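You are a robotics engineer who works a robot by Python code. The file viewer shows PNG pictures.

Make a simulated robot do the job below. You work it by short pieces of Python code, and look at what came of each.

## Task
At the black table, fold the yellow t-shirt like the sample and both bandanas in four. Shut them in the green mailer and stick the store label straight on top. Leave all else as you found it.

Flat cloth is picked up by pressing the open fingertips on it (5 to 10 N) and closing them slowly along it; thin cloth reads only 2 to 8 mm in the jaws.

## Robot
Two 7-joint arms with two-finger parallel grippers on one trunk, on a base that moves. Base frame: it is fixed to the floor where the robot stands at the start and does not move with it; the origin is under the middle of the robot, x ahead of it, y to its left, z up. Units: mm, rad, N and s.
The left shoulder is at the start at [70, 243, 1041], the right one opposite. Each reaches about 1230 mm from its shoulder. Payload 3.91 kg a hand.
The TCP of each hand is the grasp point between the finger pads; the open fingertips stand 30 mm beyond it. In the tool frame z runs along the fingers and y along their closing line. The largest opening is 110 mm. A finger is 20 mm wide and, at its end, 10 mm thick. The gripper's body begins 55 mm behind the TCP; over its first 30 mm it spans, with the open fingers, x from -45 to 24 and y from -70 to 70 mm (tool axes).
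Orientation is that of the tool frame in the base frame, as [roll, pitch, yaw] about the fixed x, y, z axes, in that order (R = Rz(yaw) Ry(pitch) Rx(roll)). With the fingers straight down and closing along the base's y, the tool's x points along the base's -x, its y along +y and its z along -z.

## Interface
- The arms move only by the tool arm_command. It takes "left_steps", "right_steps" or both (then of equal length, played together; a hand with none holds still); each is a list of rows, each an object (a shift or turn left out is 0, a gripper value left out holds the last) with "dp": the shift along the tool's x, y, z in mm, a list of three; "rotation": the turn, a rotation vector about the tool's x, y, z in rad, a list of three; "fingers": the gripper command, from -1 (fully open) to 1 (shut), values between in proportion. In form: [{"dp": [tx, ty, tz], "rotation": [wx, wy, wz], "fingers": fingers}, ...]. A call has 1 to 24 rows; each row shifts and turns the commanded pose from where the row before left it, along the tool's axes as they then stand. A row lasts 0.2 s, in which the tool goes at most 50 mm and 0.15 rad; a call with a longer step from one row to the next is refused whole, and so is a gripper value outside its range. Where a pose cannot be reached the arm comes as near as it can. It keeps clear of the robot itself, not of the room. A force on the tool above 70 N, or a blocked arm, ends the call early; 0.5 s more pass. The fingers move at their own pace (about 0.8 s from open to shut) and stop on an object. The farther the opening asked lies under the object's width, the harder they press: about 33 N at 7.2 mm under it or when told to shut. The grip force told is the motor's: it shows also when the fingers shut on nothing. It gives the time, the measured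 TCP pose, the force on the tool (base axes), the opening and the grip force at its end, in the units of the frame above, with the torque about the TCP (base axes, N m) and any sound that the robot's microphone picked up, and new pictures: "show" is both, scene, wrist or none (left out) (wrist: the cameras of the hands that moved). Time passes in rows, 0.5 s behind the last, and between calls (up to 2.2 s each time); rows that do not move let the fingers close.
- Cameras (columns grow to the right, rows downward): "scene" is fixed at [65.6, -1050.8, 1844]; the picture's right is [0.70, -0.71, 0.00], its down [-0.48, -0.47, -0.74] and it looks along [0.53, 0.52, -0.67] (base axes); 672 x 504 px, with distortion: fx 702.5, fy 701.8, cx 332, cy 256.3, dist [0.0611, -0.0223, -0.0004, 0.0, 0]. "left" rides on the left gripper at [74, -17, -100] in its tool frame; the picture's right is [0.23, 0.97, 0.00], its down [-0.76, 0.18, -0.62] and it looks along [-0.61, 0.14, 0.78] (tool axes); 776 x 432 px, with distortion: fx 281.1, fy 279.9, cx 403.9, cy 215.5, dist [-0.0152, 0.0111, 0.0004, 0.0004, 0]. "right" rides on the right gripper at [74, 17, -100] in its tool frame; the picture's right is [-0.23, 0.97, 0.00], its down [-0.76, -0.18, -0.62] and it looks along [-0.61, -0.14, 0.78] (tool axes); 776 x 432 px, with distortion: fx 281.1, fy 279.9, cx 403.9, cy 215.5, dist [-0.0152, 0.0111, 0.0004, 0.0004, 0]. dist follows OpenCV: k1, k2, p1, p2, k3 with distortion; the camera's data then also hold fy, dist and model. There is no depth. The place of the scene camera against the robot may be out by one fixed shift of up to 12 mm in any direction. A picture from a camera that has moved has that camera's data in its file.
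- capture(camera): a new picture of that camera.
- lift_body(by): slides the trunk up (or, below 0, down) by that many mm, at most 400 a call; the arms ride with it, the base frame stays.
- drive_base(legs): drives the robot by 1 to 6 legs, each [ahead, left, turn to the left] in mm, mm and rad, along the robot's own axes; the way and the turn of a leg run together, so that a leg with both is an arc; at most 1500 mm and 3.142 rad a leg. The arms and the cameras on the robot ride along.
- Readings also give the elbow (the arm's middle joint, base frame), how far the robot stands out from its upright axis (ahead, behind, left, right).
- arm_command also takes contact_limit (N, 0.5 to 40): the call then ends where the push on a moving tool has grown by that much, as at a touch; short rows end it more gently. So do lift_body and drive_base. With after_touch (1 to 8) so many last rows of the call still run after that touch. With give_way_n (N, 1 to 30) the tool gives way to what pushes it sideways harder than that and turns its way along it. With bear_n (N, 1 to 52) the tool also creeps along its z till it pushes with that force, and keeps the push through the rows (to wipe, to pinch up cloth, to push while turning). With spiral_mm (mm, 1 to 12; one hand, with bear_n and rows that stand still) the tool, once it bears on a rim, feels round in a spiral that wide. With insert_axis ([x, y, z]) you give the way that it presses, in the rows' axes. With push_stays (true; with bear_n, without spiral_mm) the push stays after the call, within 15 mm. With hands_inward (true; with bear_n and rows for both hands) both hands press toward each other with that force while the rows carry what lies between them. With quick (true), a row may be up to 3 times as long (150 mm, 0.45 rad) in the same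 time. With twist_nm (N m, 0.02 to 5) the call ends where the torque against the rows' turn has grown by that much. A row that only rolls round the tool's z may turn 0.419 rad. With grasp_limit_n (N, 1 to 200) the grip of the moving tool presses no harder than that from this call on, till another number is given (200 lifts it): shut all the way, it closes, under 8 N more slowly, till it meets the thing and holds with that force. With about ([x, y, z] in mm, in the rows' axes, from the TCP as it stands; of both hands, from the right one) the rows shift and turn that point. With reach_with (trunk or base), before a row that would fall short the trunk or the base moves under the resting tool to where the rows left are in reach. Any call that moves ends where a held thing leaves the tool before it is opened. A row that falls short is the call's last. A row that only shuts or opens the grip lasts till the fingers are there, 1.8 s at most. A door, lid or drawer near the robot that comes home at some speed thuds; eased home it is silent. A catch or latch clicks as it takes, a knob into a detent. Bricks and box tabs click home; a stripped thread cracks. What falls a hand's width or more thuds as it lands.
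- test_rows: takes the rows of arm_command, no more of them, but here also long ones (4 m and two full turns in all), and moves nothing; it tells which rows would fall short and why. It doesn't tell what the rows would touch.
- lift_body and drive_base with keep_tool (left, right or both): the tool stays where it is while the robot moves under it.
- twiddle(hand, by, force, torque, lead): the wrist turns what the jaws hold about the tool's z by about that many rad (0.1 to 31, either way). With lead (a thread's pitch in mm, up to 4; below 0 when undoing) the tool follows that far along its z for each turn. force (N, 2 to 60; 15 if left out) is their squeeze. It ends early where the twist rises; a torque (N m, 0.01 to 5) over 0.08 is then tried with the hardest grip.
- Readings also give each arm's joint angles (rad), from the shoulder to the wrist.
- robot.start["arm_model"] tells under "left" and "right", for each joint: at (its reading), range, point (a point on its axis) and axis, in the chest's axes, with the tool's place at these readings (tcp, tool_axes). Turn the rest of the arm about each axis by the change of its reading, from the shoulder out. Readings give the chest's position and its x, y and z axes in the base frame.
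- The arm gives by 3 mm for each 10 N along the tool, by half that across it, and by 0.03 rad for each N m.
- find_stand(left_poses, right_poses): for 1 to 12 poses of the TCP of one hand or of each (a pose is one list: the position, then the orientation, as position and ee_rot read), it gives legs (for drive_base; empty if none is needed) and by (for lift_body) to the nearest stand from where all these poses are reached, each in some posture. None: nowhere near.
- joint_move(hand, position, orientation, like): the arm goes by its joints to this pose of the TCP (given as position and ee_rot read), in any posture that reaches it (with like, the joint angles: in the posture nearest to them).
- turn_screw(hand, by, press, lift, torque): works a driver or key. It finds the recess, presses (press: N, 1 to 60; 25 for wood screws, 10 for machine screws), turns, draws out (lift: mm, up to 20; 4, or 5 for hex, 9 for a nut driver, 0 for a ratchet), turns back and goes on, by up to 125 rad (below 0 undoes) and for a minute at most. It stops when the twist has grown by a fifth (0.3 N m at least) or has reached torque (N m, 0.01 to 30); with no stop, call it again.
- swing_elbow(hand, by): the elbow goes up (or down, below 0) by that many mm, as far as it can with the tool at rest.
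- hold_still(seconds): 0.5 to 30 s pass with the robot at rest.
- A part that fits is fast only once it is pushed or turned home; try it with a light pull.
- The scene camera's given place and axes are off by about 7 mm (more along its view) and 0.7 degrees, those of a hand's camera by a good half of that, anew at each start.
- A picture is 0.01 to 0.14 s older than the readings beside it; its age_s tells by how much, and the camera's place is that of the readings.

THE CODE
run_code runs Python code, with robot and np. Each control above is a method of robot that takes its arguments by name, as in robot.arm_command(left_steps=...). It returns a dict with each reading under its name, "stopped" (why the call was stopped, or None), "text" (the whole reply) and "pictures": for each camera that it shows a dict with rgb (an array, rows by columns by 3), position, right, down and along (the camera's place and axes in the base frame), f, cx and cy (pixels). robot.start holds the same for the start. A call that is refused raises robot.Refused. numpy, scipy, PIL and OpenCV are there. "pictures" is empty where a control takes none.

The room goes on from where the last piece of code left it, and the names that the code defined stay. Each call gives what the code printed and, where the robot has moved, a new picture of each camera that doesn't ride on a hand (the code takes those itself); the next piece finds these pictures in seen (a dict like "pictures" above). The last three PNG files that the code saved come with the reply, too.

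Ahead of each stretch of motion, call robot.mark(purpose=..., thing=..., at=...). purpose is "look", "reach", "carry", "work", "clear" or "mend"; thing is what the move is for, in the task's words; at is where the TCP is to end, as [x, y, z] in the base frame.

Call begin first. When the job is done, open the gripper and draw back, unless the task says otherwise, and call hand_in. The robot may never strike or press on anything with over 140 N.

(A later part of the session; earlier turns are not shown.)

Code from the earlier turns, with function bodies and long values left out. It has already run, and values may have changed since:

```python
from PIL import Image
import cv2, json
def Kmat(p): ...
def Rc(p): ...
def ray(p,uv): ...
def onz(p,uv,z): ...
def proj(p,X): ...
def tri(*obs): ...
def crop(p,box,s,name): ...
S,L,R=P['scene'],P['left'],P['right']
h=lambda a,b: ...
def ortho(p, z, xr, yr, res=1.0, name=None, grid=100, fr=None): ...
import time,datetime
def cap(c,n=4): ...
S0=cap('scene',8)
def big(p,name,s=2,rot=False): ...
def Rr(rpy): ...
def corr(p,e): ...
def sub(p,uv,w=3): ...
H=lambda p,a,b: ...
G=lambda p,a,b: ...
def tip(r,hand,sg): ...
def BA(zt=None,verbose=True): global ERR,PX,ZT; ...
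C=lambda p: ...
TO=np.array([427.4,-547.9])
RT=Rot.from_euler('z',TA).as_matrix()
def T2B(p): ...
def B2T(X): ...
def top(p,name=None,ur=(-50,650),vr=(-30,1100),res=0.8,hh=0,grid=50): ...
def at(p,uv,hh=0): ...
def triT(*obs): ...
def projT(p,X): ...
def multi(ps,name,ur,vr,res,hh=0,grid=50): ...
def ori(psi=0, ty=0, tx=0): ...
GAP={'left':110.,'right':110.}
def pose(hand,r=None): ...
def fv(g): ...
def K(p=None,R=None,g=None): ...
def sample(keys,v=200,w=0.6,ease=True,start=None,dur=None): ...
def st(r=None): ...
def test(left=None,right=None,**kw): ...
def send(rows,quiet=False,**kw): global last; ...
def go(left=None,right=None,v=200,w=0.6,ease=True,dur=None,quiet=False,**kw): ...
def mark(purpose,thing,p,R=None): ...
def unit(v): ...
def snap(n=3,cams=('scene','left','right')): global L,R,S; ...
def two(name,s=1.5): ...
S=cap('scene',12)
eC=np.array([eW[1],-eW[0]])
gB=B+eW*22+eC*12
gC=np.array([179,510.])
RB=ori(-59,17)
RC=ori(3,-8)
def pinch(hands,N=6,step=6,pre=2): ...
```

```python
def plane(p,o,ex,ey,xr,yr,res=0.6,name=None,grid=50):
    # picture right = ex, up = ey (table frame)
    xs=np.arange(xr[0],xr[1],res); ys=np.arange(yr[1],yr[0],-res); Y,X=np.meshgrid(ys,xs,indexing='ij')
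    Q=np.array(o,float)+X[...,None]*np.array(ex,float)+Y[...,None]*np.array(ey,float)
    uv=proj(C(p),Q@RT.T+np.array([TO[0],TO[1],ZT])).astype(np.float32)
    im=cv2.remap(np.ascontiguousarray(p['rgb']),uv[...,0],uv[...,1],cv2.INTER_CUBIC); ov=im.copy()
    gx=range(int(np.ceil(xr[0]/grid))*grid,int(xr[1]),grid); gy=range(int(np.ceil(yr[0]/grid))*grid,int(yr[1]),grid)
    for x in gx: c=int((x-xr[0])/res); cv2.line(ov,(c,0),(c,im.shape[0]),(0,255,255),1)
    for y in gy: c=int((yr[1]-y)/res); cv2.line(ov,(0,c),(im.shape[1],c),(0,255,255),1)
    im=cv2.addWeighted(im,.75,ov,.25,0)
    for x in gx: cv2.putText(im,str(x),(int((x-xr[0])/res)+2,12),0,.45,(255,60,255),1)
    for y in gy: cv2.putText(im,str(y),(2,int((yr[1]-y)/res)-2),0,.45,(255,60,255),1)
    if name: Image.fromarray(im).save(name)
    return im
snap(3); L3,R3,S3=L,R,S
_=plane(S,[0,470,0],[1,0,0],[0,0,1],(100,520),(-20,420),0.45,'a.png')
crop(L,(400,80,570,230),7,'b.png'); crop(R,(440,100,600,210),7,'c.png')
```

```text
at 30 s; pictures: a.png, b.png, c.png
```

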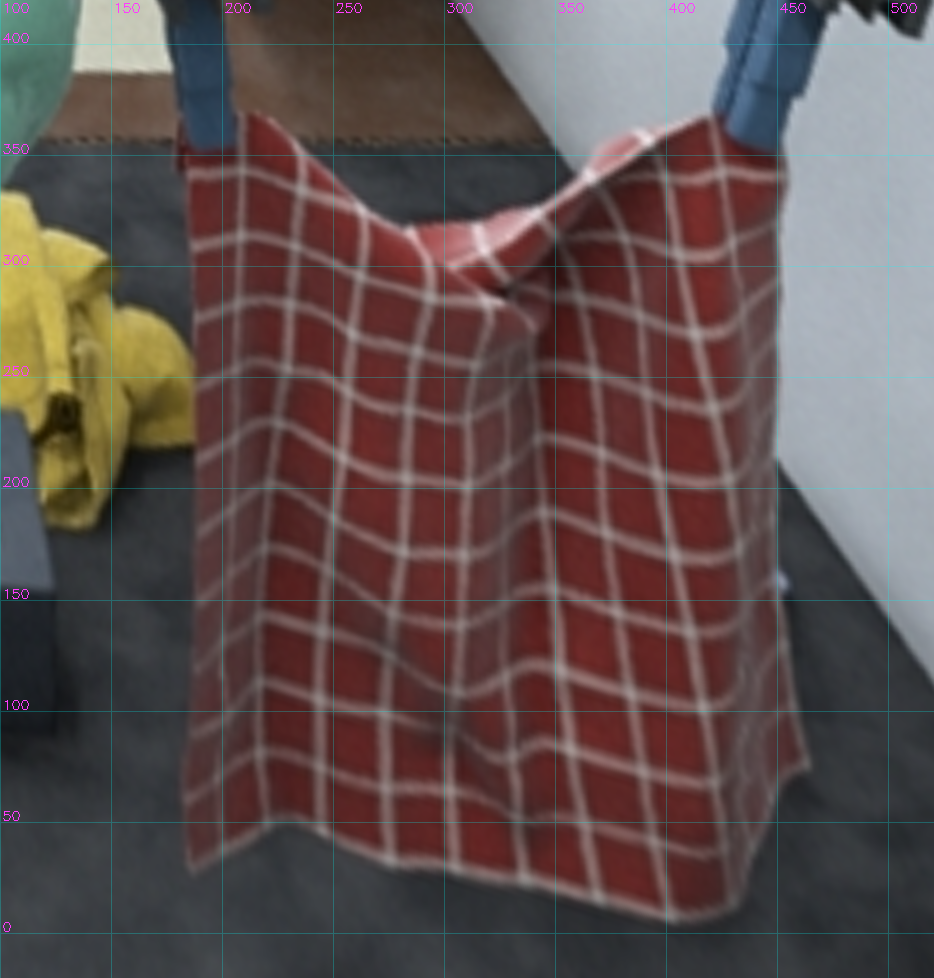

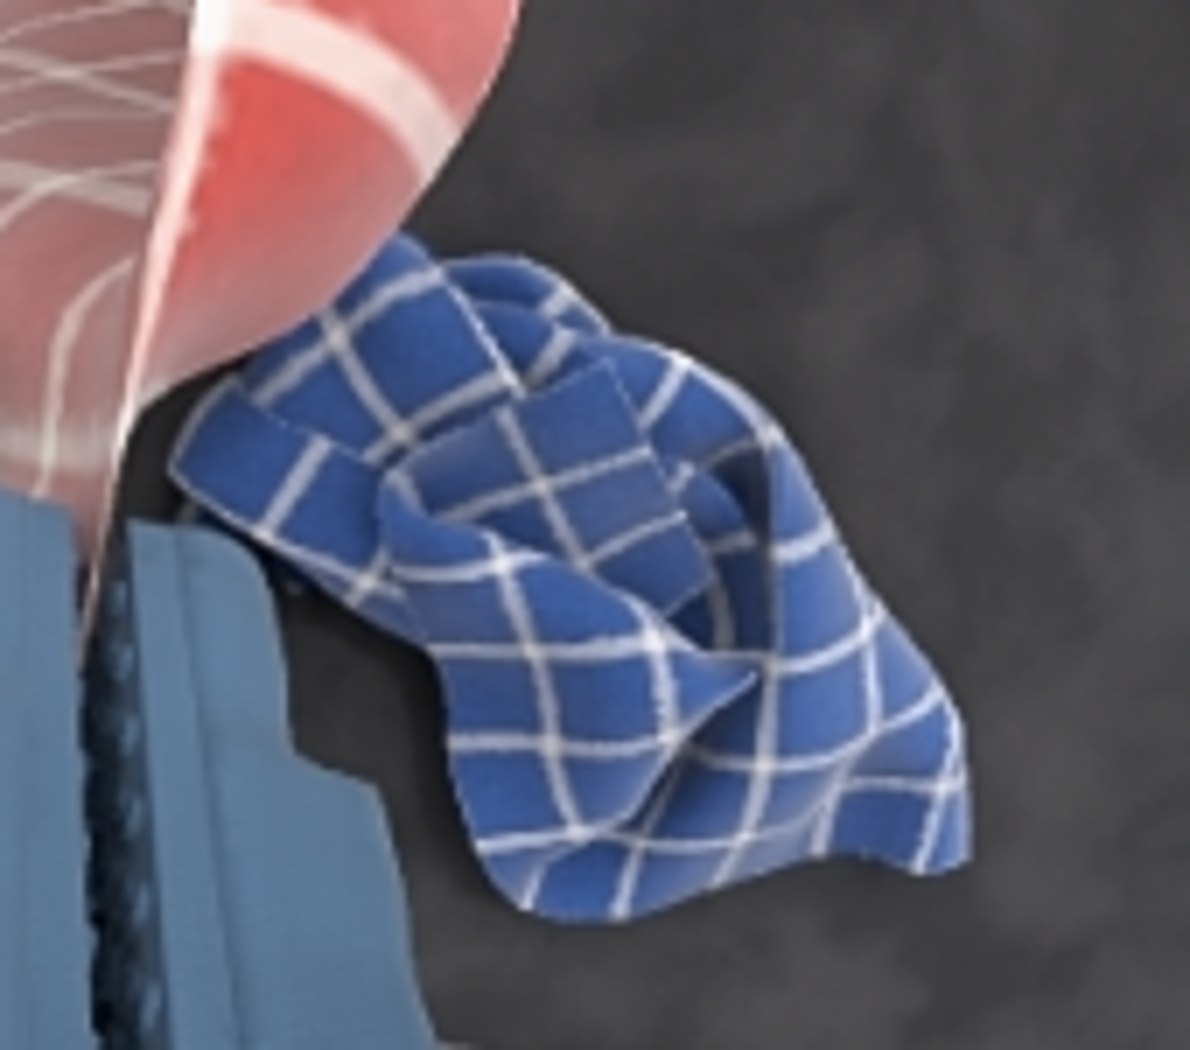

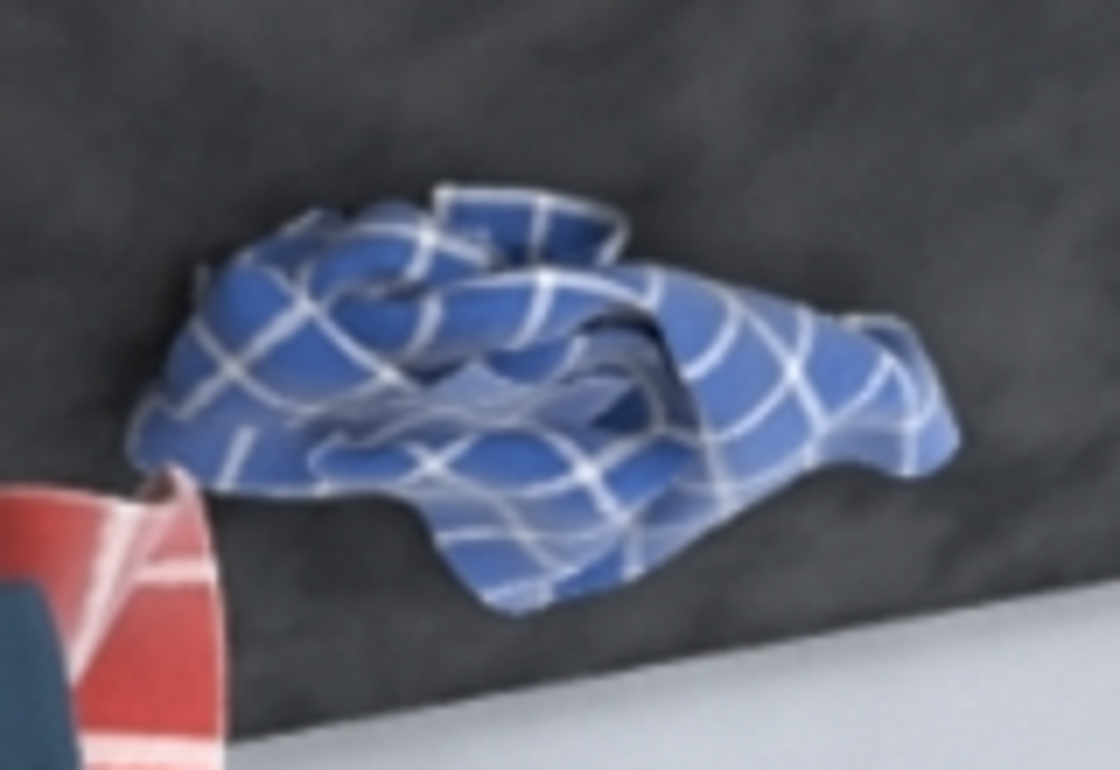

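```python
go(left=[K([455,470,360],ori(0,17))],right=[K([153,470,360],ori(0,-8))],v=80)
robot.hold_still(seconds=0.5)
snap(2)
_=plane(S,[0,470,0],[1,0,0],[0,0,1],(100,520),(-20,420),0.5,'a.png'); two('b.png',1.3)
```

```text
l tip [455.1 470.6 359.4] z [-0.3  -0.   -0.96] x [-0.96 -0.    0.3 ] gap 2.2 gf 5.4 F [0.3 0.  0. ] elb [151. 801. 447.] j [1.97, -0.03, -1.63, 0.74, 2.14, -2.0, 0.9]
r tip [153.9 470.5 358.9] z [ 0.14 -0.01 -0.99] x [-0.99 -0.   -0.14] gap 2.4 gf 3.2 F [ 0.3 -0.5 -0.5] elb [-121.   32.  588.] j [-0.55, 2.4, 1.12, 2.1, 2.19, -1.46, 1.16]
clock: 31.0 | left joints allow a turn about the tool's z of: [3.84, -2.269] | right joints allow a turn about the tool's z of: [1.92, -4.363] | stopped: None | chest z 1040.5
at 33 s; pictures: scene, a.png, b.png
```

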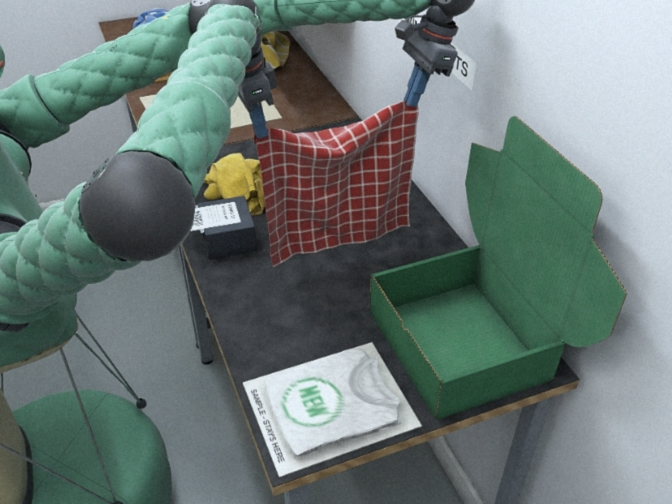

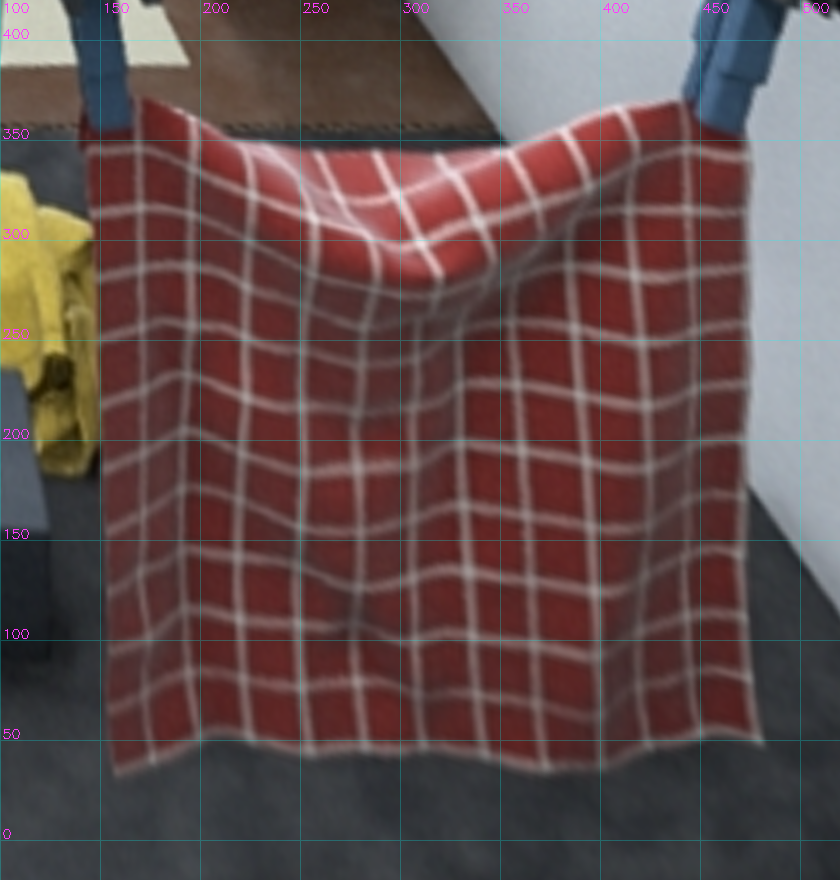

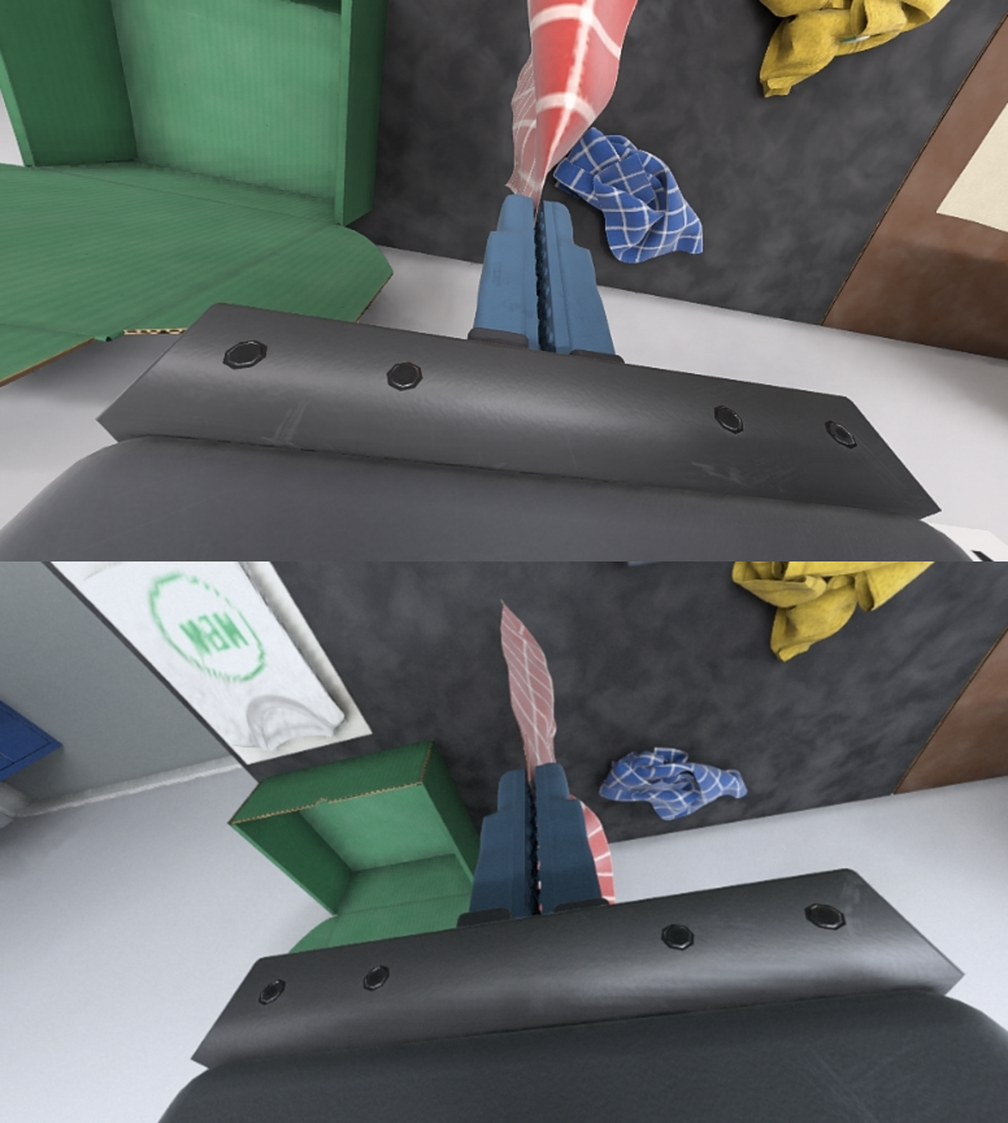

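```python
Sb=lambda a,b:(350+a/4-.375,100+b/4-.375)
print('L flap far corner',triT((S0,Sb(462,330)),(L3,(453/1.5,343/1.5))))
print('box back-left top',triT((S0,Sb(520,585)),(L3,(393/1.5,282/1.5)),(R3,(541/1.5,1018/1.5-432))))
print('box front-left top',triT((S0,Sb(88,700)),(R3,(470/1.5,877/1.5-432))))
print('box front-right top',triT((S0,Sb(370,1130)),(R3,(231/1.5,931/1.5-432))))
print('box back-right top',triT((S0,Sb(855,965)),(L3,(44/1.5,221/1.5)),(R3,(367/1.5,1048/1.5-432))))
print('lid left top',triT((S0,Sb(605,205)),(L3,(137/1.5,438/1.5))))
print('wall base', at(S0,Sb(250,320),0))
RL=ori(0,7); RR=ori(0,-6); uL,uR=445,118
kl=[K([uL,508,335],RL),K([uL,495,305]),K([uL,322,128]),K([uL,350,112]),K([uL,452,14])]
kr=[K([uR,508,335],RR),K([uR,495,305]),K([uR,322,128]),K([uR,350,112]),K([uR,452,14])]
_=test(left=kl,right=kr)
```

```text
L flap far corner (array([552.5, 382.6, 208.1]), [1.9, 1.9])
box back-left top (array([552.6, 298.2, 104.7]), [1.9, 0.6, 1.6])
box front-left top (array([312.7, 304.7, 100.3]), [1.3, 1.3])
box front-right top (array([311.8,  16.2, 103.5]), [0.5, 0.5])
box back-right top (array([553.2,  17.4, 106.7]), [0.8, 2.1, 2.4])
lid left top (array([552. , 287.1, 342.2]), [2.5, 2.5])
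wall base [600.6 686.3   0. ]
15 rows: every row is in reach
at 33 s; pictures: scene
```

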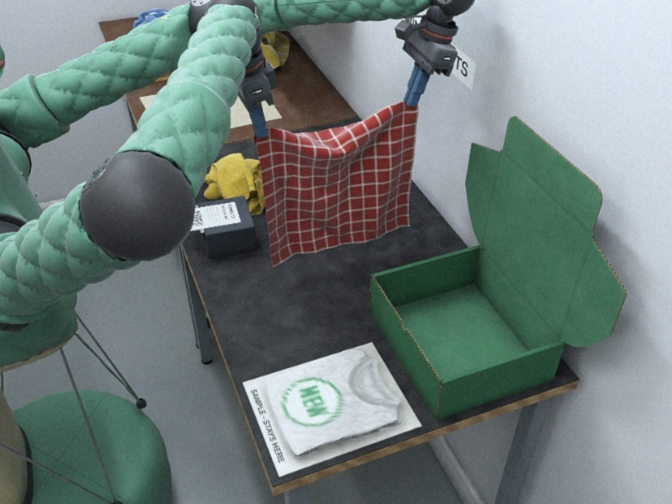

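```python
mark('work','red bandana, first fold',[uR,420,45])
go(left=[K([uL,512,335],RL),K([uL,496,305]),K([uL,325,130]),K([uL,350,110]),K([uL,415,48])],right=[K([uR,512,335],RR),K([uR,496,305]),K([uR,325,130]),K([uR,350,110]),K([uR,415,48])],v=[100,100,130,90,120])
snap(2); two('a.png',1.5); multi([L,R,S],'b.png',(60,520),(290,570),0.55,2)
```

```text
l tip [447.6 415.   47.2] z [-0.12  0.   -0.99] x [-0.99 -0.    0.12] gap 2.2 gf 5.2 F [-0.3 -0.2 -0.1] elb [190. 836. 320.] j [1.74, 0.04, -1.78, 1.12, 1.91, -1.52, 1.06]
r tip [118.1 415.6  48.3] z [ 0.1   0.   -0.99] x [-0.99  0.   -0.1 ] gap 2.4 gf 3.1 F [ 0.5 -0.1 -0.2] elb [-59. -21. 466.] j [-0.85, 2.28, 0.85, 2.42, 1.66, -1.14, 1.39]
clock: 38.1 | left joints allow a turn about the tool's z of: [4.014, -2.094] | right joints allow a turn about the tool's z of: [1.745, -4.363] | stopped: None | chest z 1040.9
at 38 s; pictures: scene, a.png, b.png
```

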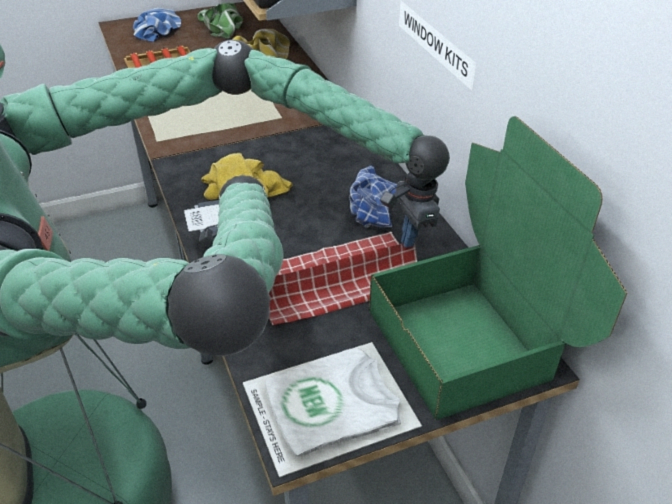

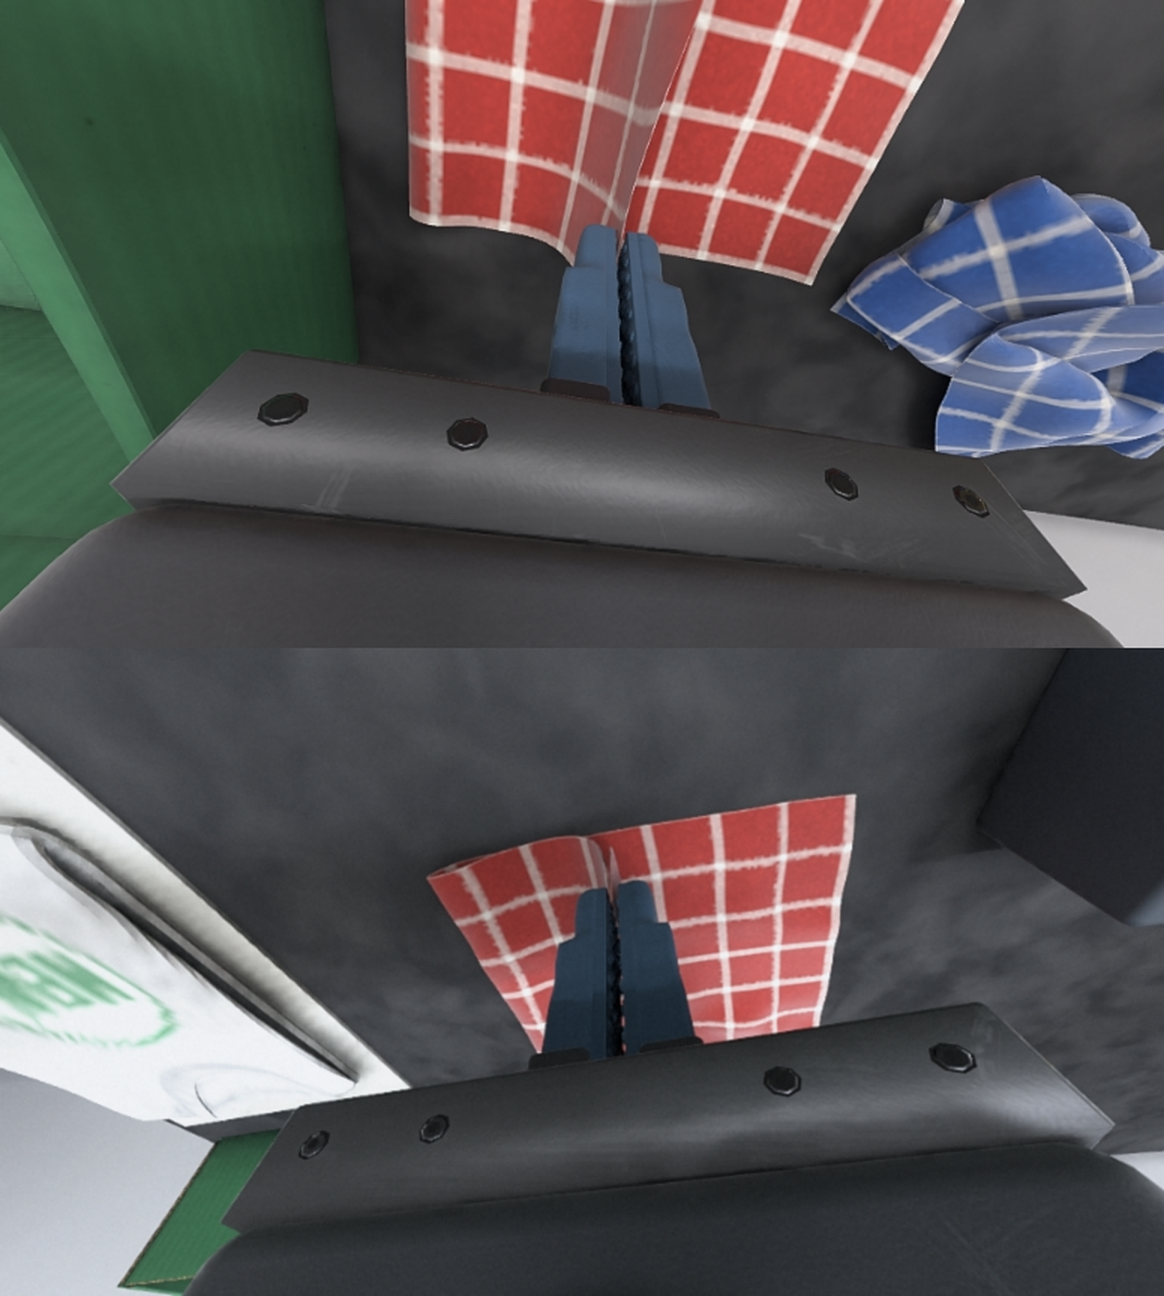

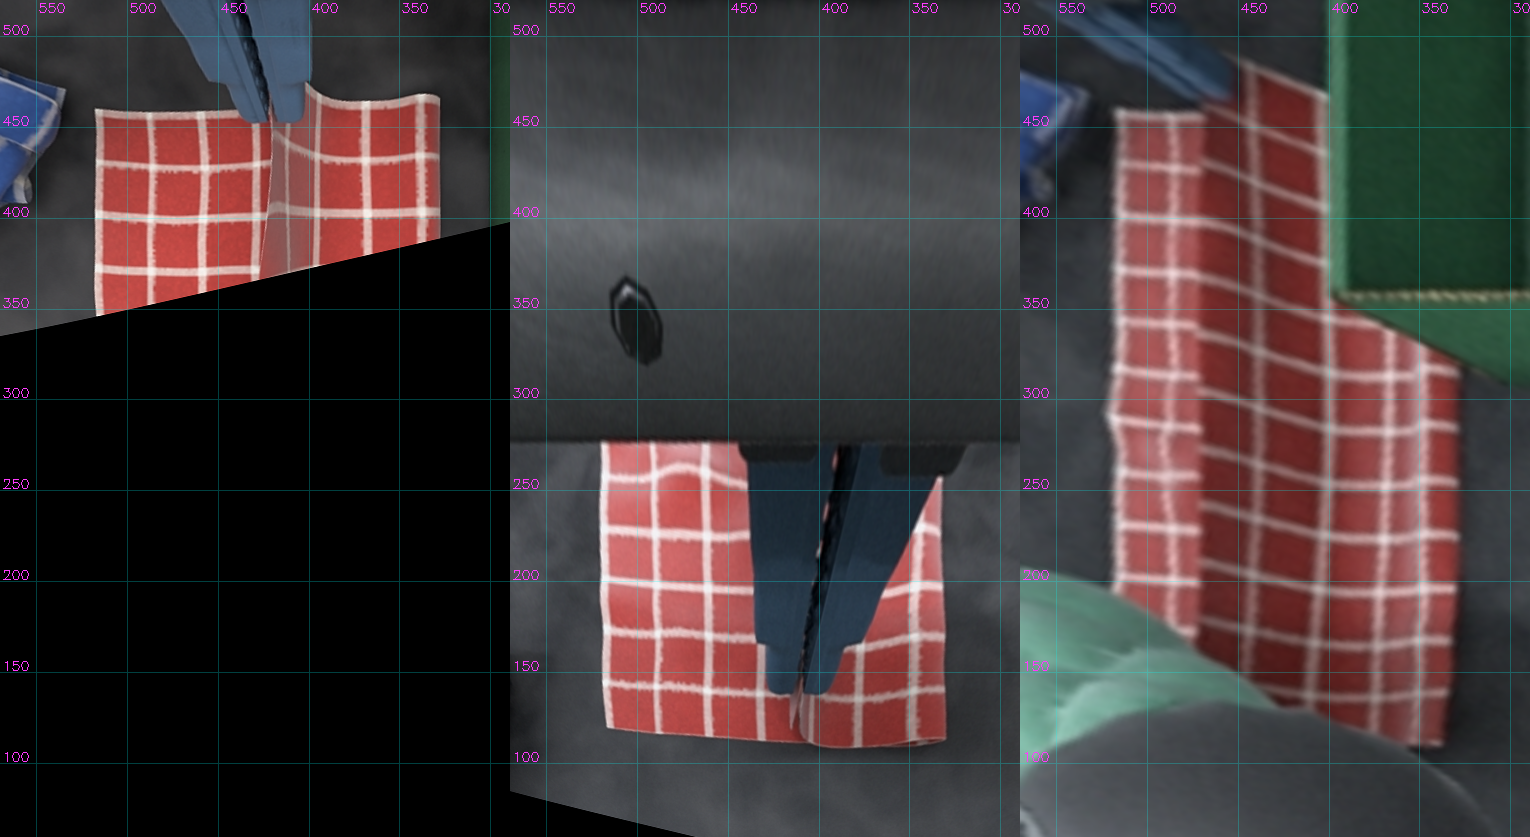

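```python
mark('work','red bandana, first fold',[122,474,5])
go(left=[K([446,455,22]),K([446,474,5])],right=[K([121,455,22]),K([121,474,5])],v=80,quiet=True)
mark('clear','red bandana',[122,492,50])
go(left=[K([446,490,5],None,36),K([446,492,50],None,40)],right=[K([121,490,5],None,36),K([121,492,50],None,40)],v=[40,120],dur=[0.8,0])
snap(2); two('a.png',1.5); multi([L,R,S],'b.png',(60,520),(290,570),0.55,3)
```

```text
l tip [445.7 491.2  50.4] z [-0.11  0.   -0.99] x [-0.99 -0.    0.11] gap 40.4 gf 0.1 F [0.1 0.  0. ] elb [187. 909. 331.] j [1.76, 0.17, -1.79, 1.26, 1.9, -1.5, 1.06]
r tip [120.1 491.4  50. ] z [ 0.1   0.01 -0.99] x [-0.99  0.   -0.1 ] gap 40.4 gf 0.0 F [-0.1 -0.3 -0.2] elb [ -1.  50. 491.] j [-0.9, 2.45, 0.94, 2.38, 1.7, -1.09, 1.52]
clock: 42.9 | left joints allow a turn about the tool's z of: [4.014, -2.269] | right joints allow a turn about the tool's z of: [1.396, -4.538] | stopped: None | chest z 1040.4
at 43 s; pictures: scene, a.png, b.png
```

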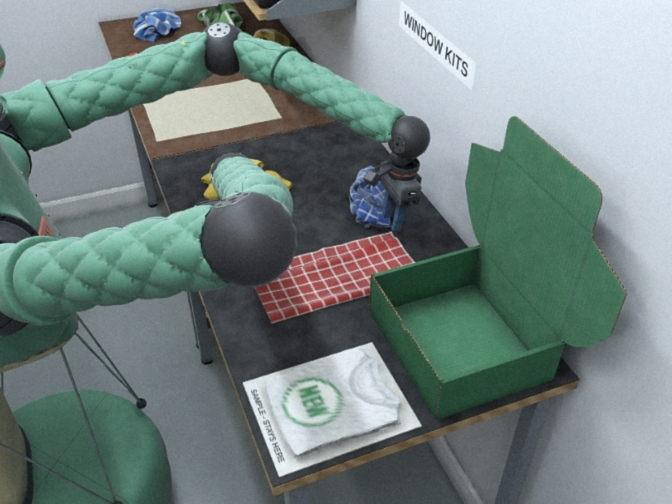

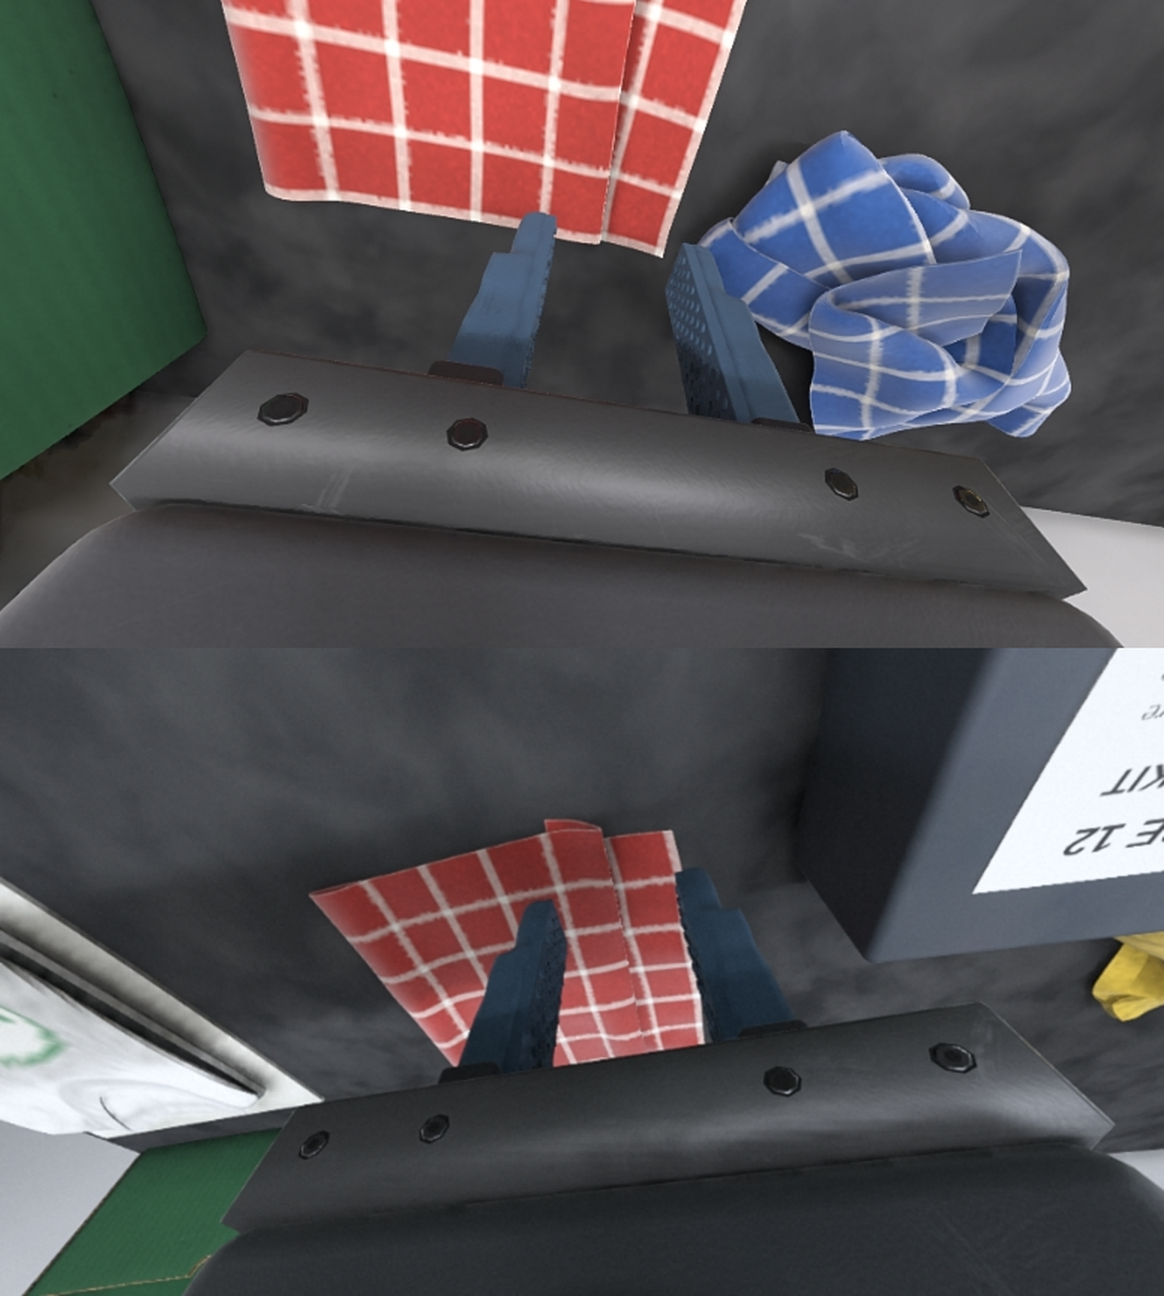

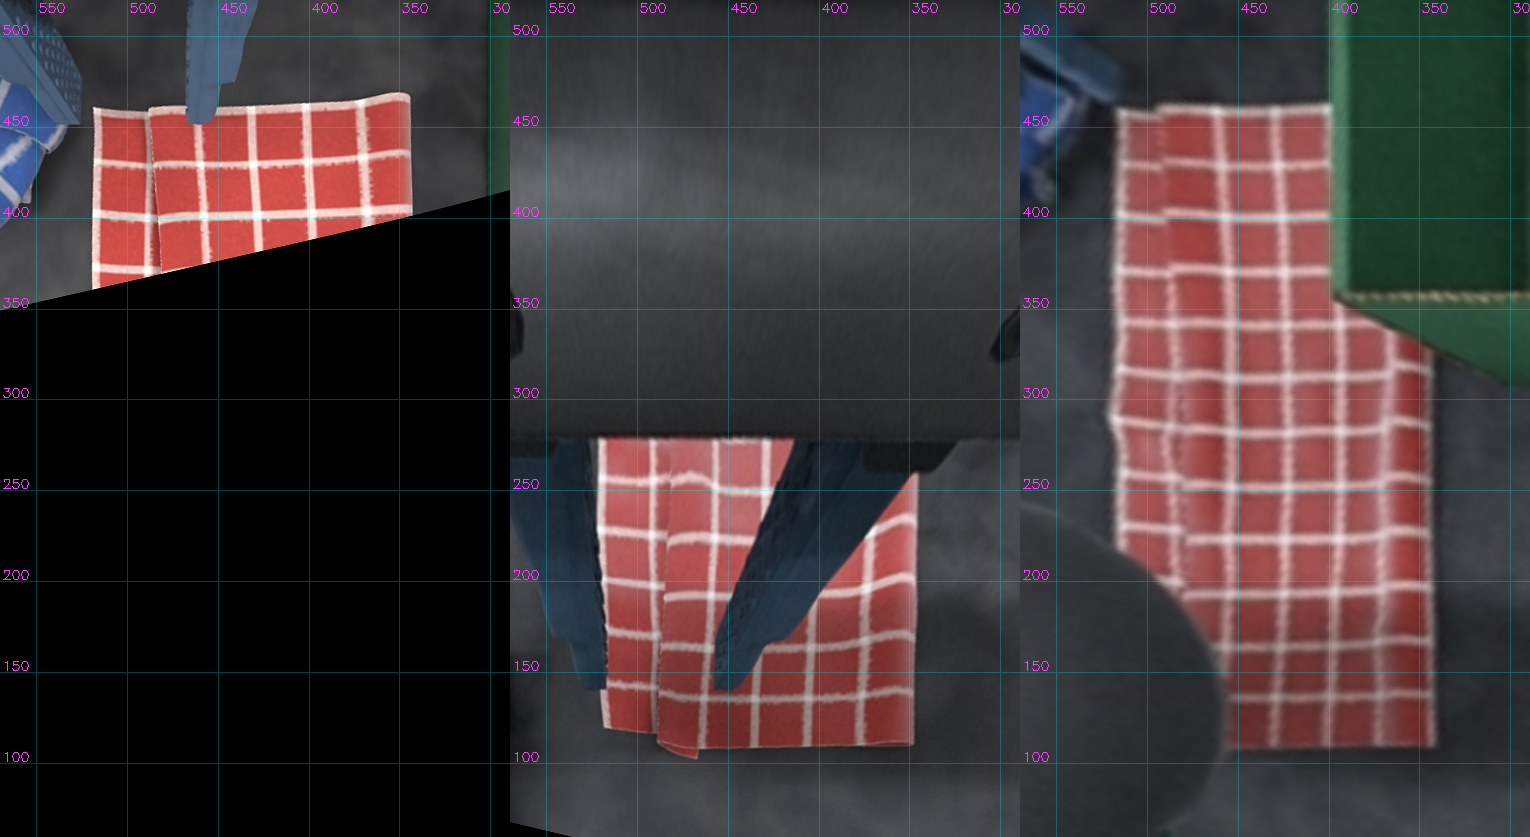

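```python
L4=L
mark('mend','red bandana',[131,510,0])
go(left=[K([448,508,25],None,26),K([448,510,3])],right=[K([131,508,25],None,26),K([131,510,3])],v=90,quiet=True)
t=time.time(); pinch(['left','right'],pre=1,step=5); print(time.time()-t)
snap(2); two('a.png',1.5)
```

```text
l tip [447.  509.9  -1.6] z [-0.11 -0.01 -0.99] x [-0.99 -0.    0.11] gap 0.8 gf 0.5 F [ 1.  -1.   6.1] elb [189. 927. 299.] j [1.7, 0.2, -1.81, 1.28, 1.85, -1.45, 1.05]
r tip [131.6 509.3  -1.9] z [ 0.1   0.   -0.99] x [-0.99  0.   -0.1 ] gap 0.0 gf 0.6 F [-0.8 -1.   6.3] elb [ 38.  81. 471.] j [-0.98, 2.52, 0.9, 2.35, 1.6, -1.04, 1.58]
clock: 51.0 | left joints allow a turn about the tool's z of: [4.014, -2.269] | right joints allow a turn about the tool's z of: [1.396, -4.538] | stopped: None | chest z 1040.2
9.44288682937622
at 51 s; pictures: scene, a.png
```

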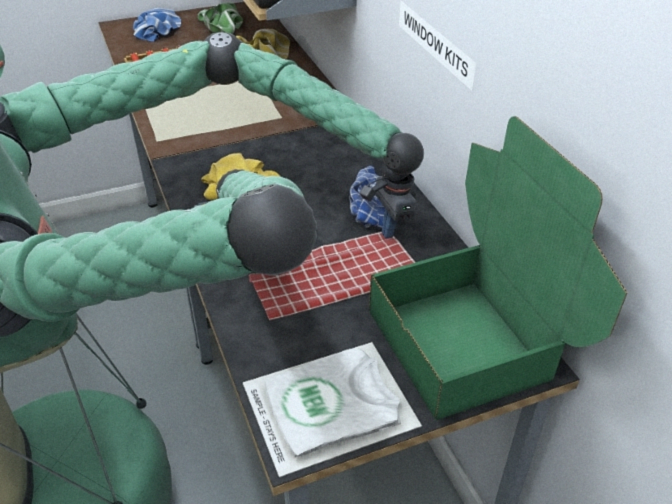

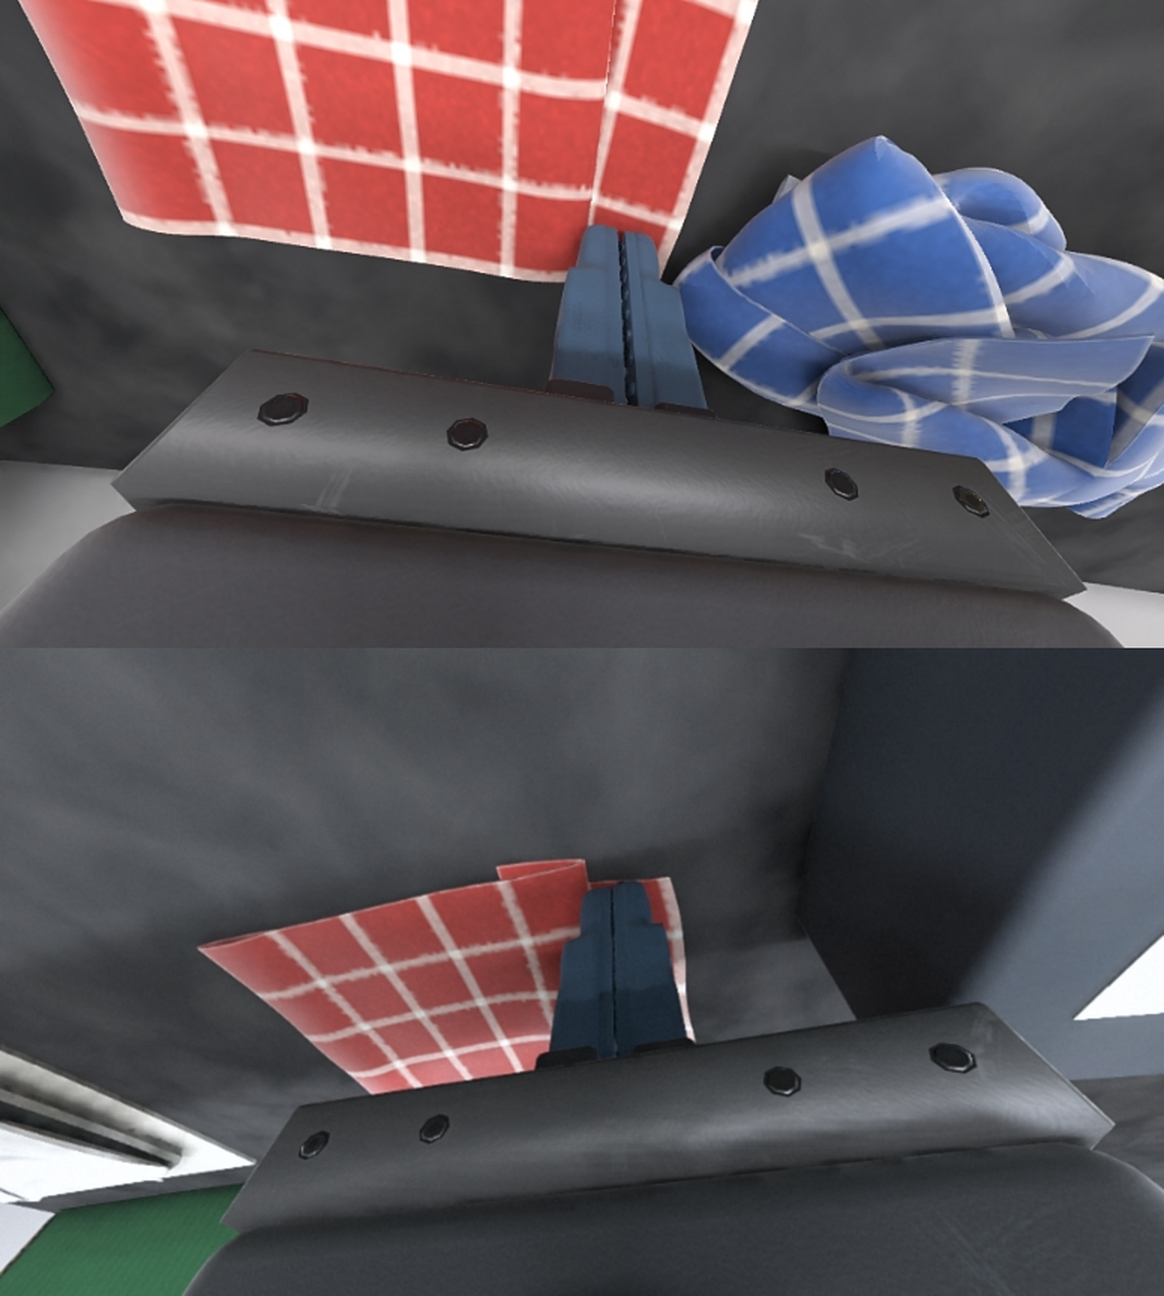

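```python
multi([L,R,S],'b.png',(60,520),(290,570),0.55,1)
for uv in [(712,135),(683,225)]: print(at(L,np.array(uv)/1.5,0))
for uv in [(671,878),(683,930),(586,862)]: print(at(R,np.array(uv)/1.5-[0,432],0))
mark('mend','red bandana',[131,505,1])
go(left=[K([447,510,1.5]),K([447,504,1.2],None,38)],right=[K([131.5,510,1.2]),K([131.5,504,1.0],None,38)],v=30,dur=[0.4,0.8],ease=False)
snap(2); two('a.png',1.5)
```

```text
[402.3 528.5   0. ]
[430.7 528.8   0. ]
[123.6 530.5   0. ]
[146.8 532.1   0. ]
[111.1 504.7   0. ]
l tip [447.3 504.4  -1. ] z [-0.12  0.   -0.99] x [-0.99 -0.    0.12] gap 38.2 gf 0.0 F [0.2 0.6 1.6] elb [190. 919. 299.] j [1.7, 0.19, -1.8, 1.27, 1.85, -1.47, 1.05]
r tip [132.2 504.1  -0.9] z [ 0.11  0.   -0.99] x [-0.99  0.   -0.11] gap 37.9 gf 0.1 F [-0.4 -0.1  0.5] elb [ 34.  76. 472.] j [-0.98, 2.52, 0.89, 2.35, 1.59, -1.04, 1.58]
clock: 53.4 | left joints allow a turn about the tool's z of: [4.014, -2.269] | right joints allow a turn about the tool's z of: [1.396, -4.538] | stopped: None | chest z 1040.1
at 53 s; pictures: scene, b.png, a.png
```

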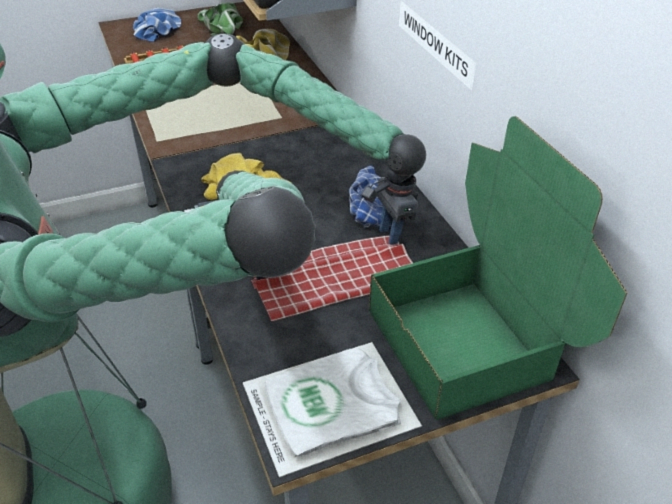

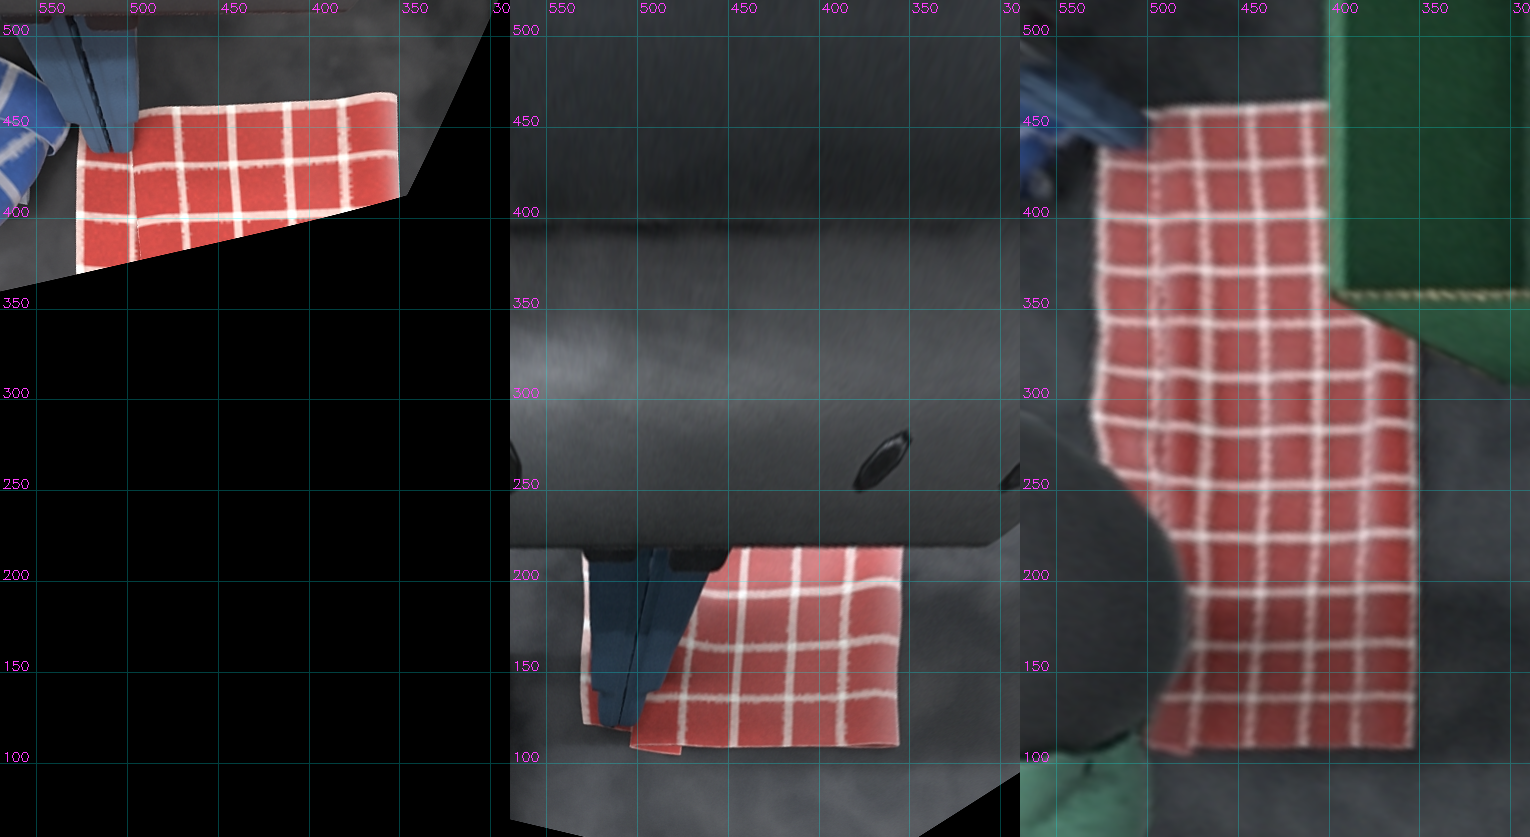

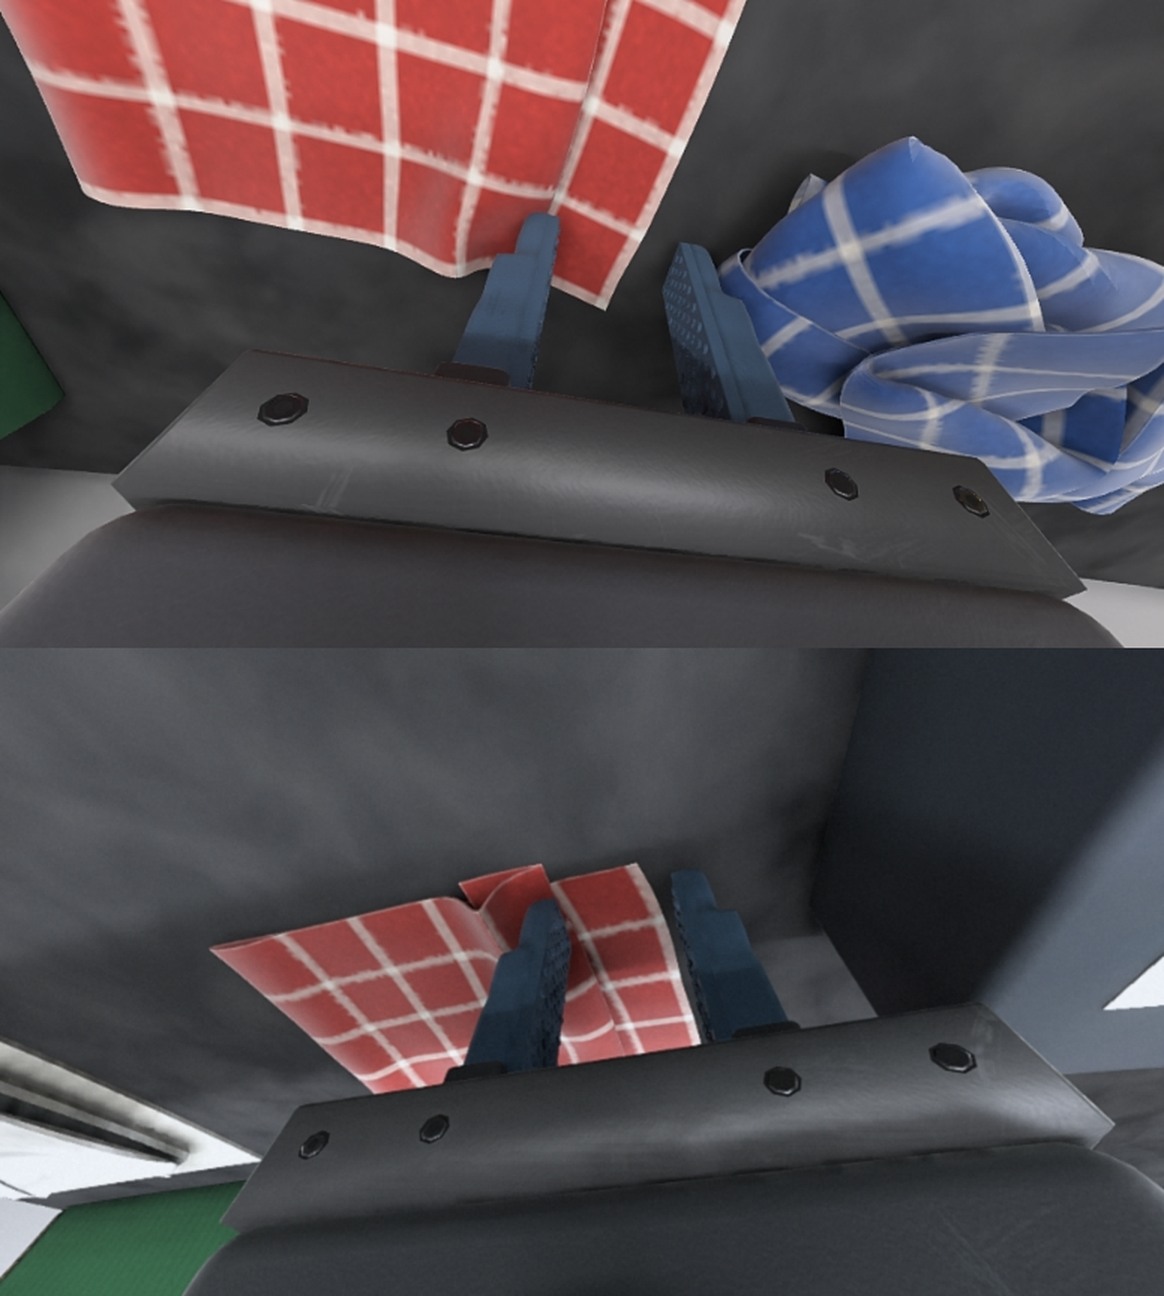

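```python
go(left=[K([447,504,2.4]),K([447,478,2.2])],right=[K([132,504,2.2]),K([132,484,2.0])],v=30,dur=[0.6,0],ease=False)
snap(2); two('a.png',1.5); multi([L,R,S],'b.png',(60,520),(290,570),0.55,1)
```

```text
l tip [446.8 477.6   1.5] z [-0.12  0.   -0.99] x [-0.99 -0.    0.12] gap 38.2 gf 0.0 F [ 0.  -0.1  0. ] elb [193. 896. 296.] j [1.7, 0.14, -1.79, 1.23, 1.85, -1.48, 1.06]
r tip [131.8 484.2   1.5] z [ 0.11  0.   -0.99] x [-0.99  0.   -0.11] gap 37.9 gf 0.1 F [-0.1 -0.2  0. ] elb [ 19.  58. 472.] j [-0.96, 2.47, 0.87, 2.37, 1.59, -1.04, 1.54]
clock: 55.5 | left joints allow a turn about the tool's z of: [4.014, -2.269] | right joints allow a turn about the tool's z of: [1.396, -4.538] | stopped: None | chest z 1040.1
at 55 s; pictures: scene, a.png, b.png
```

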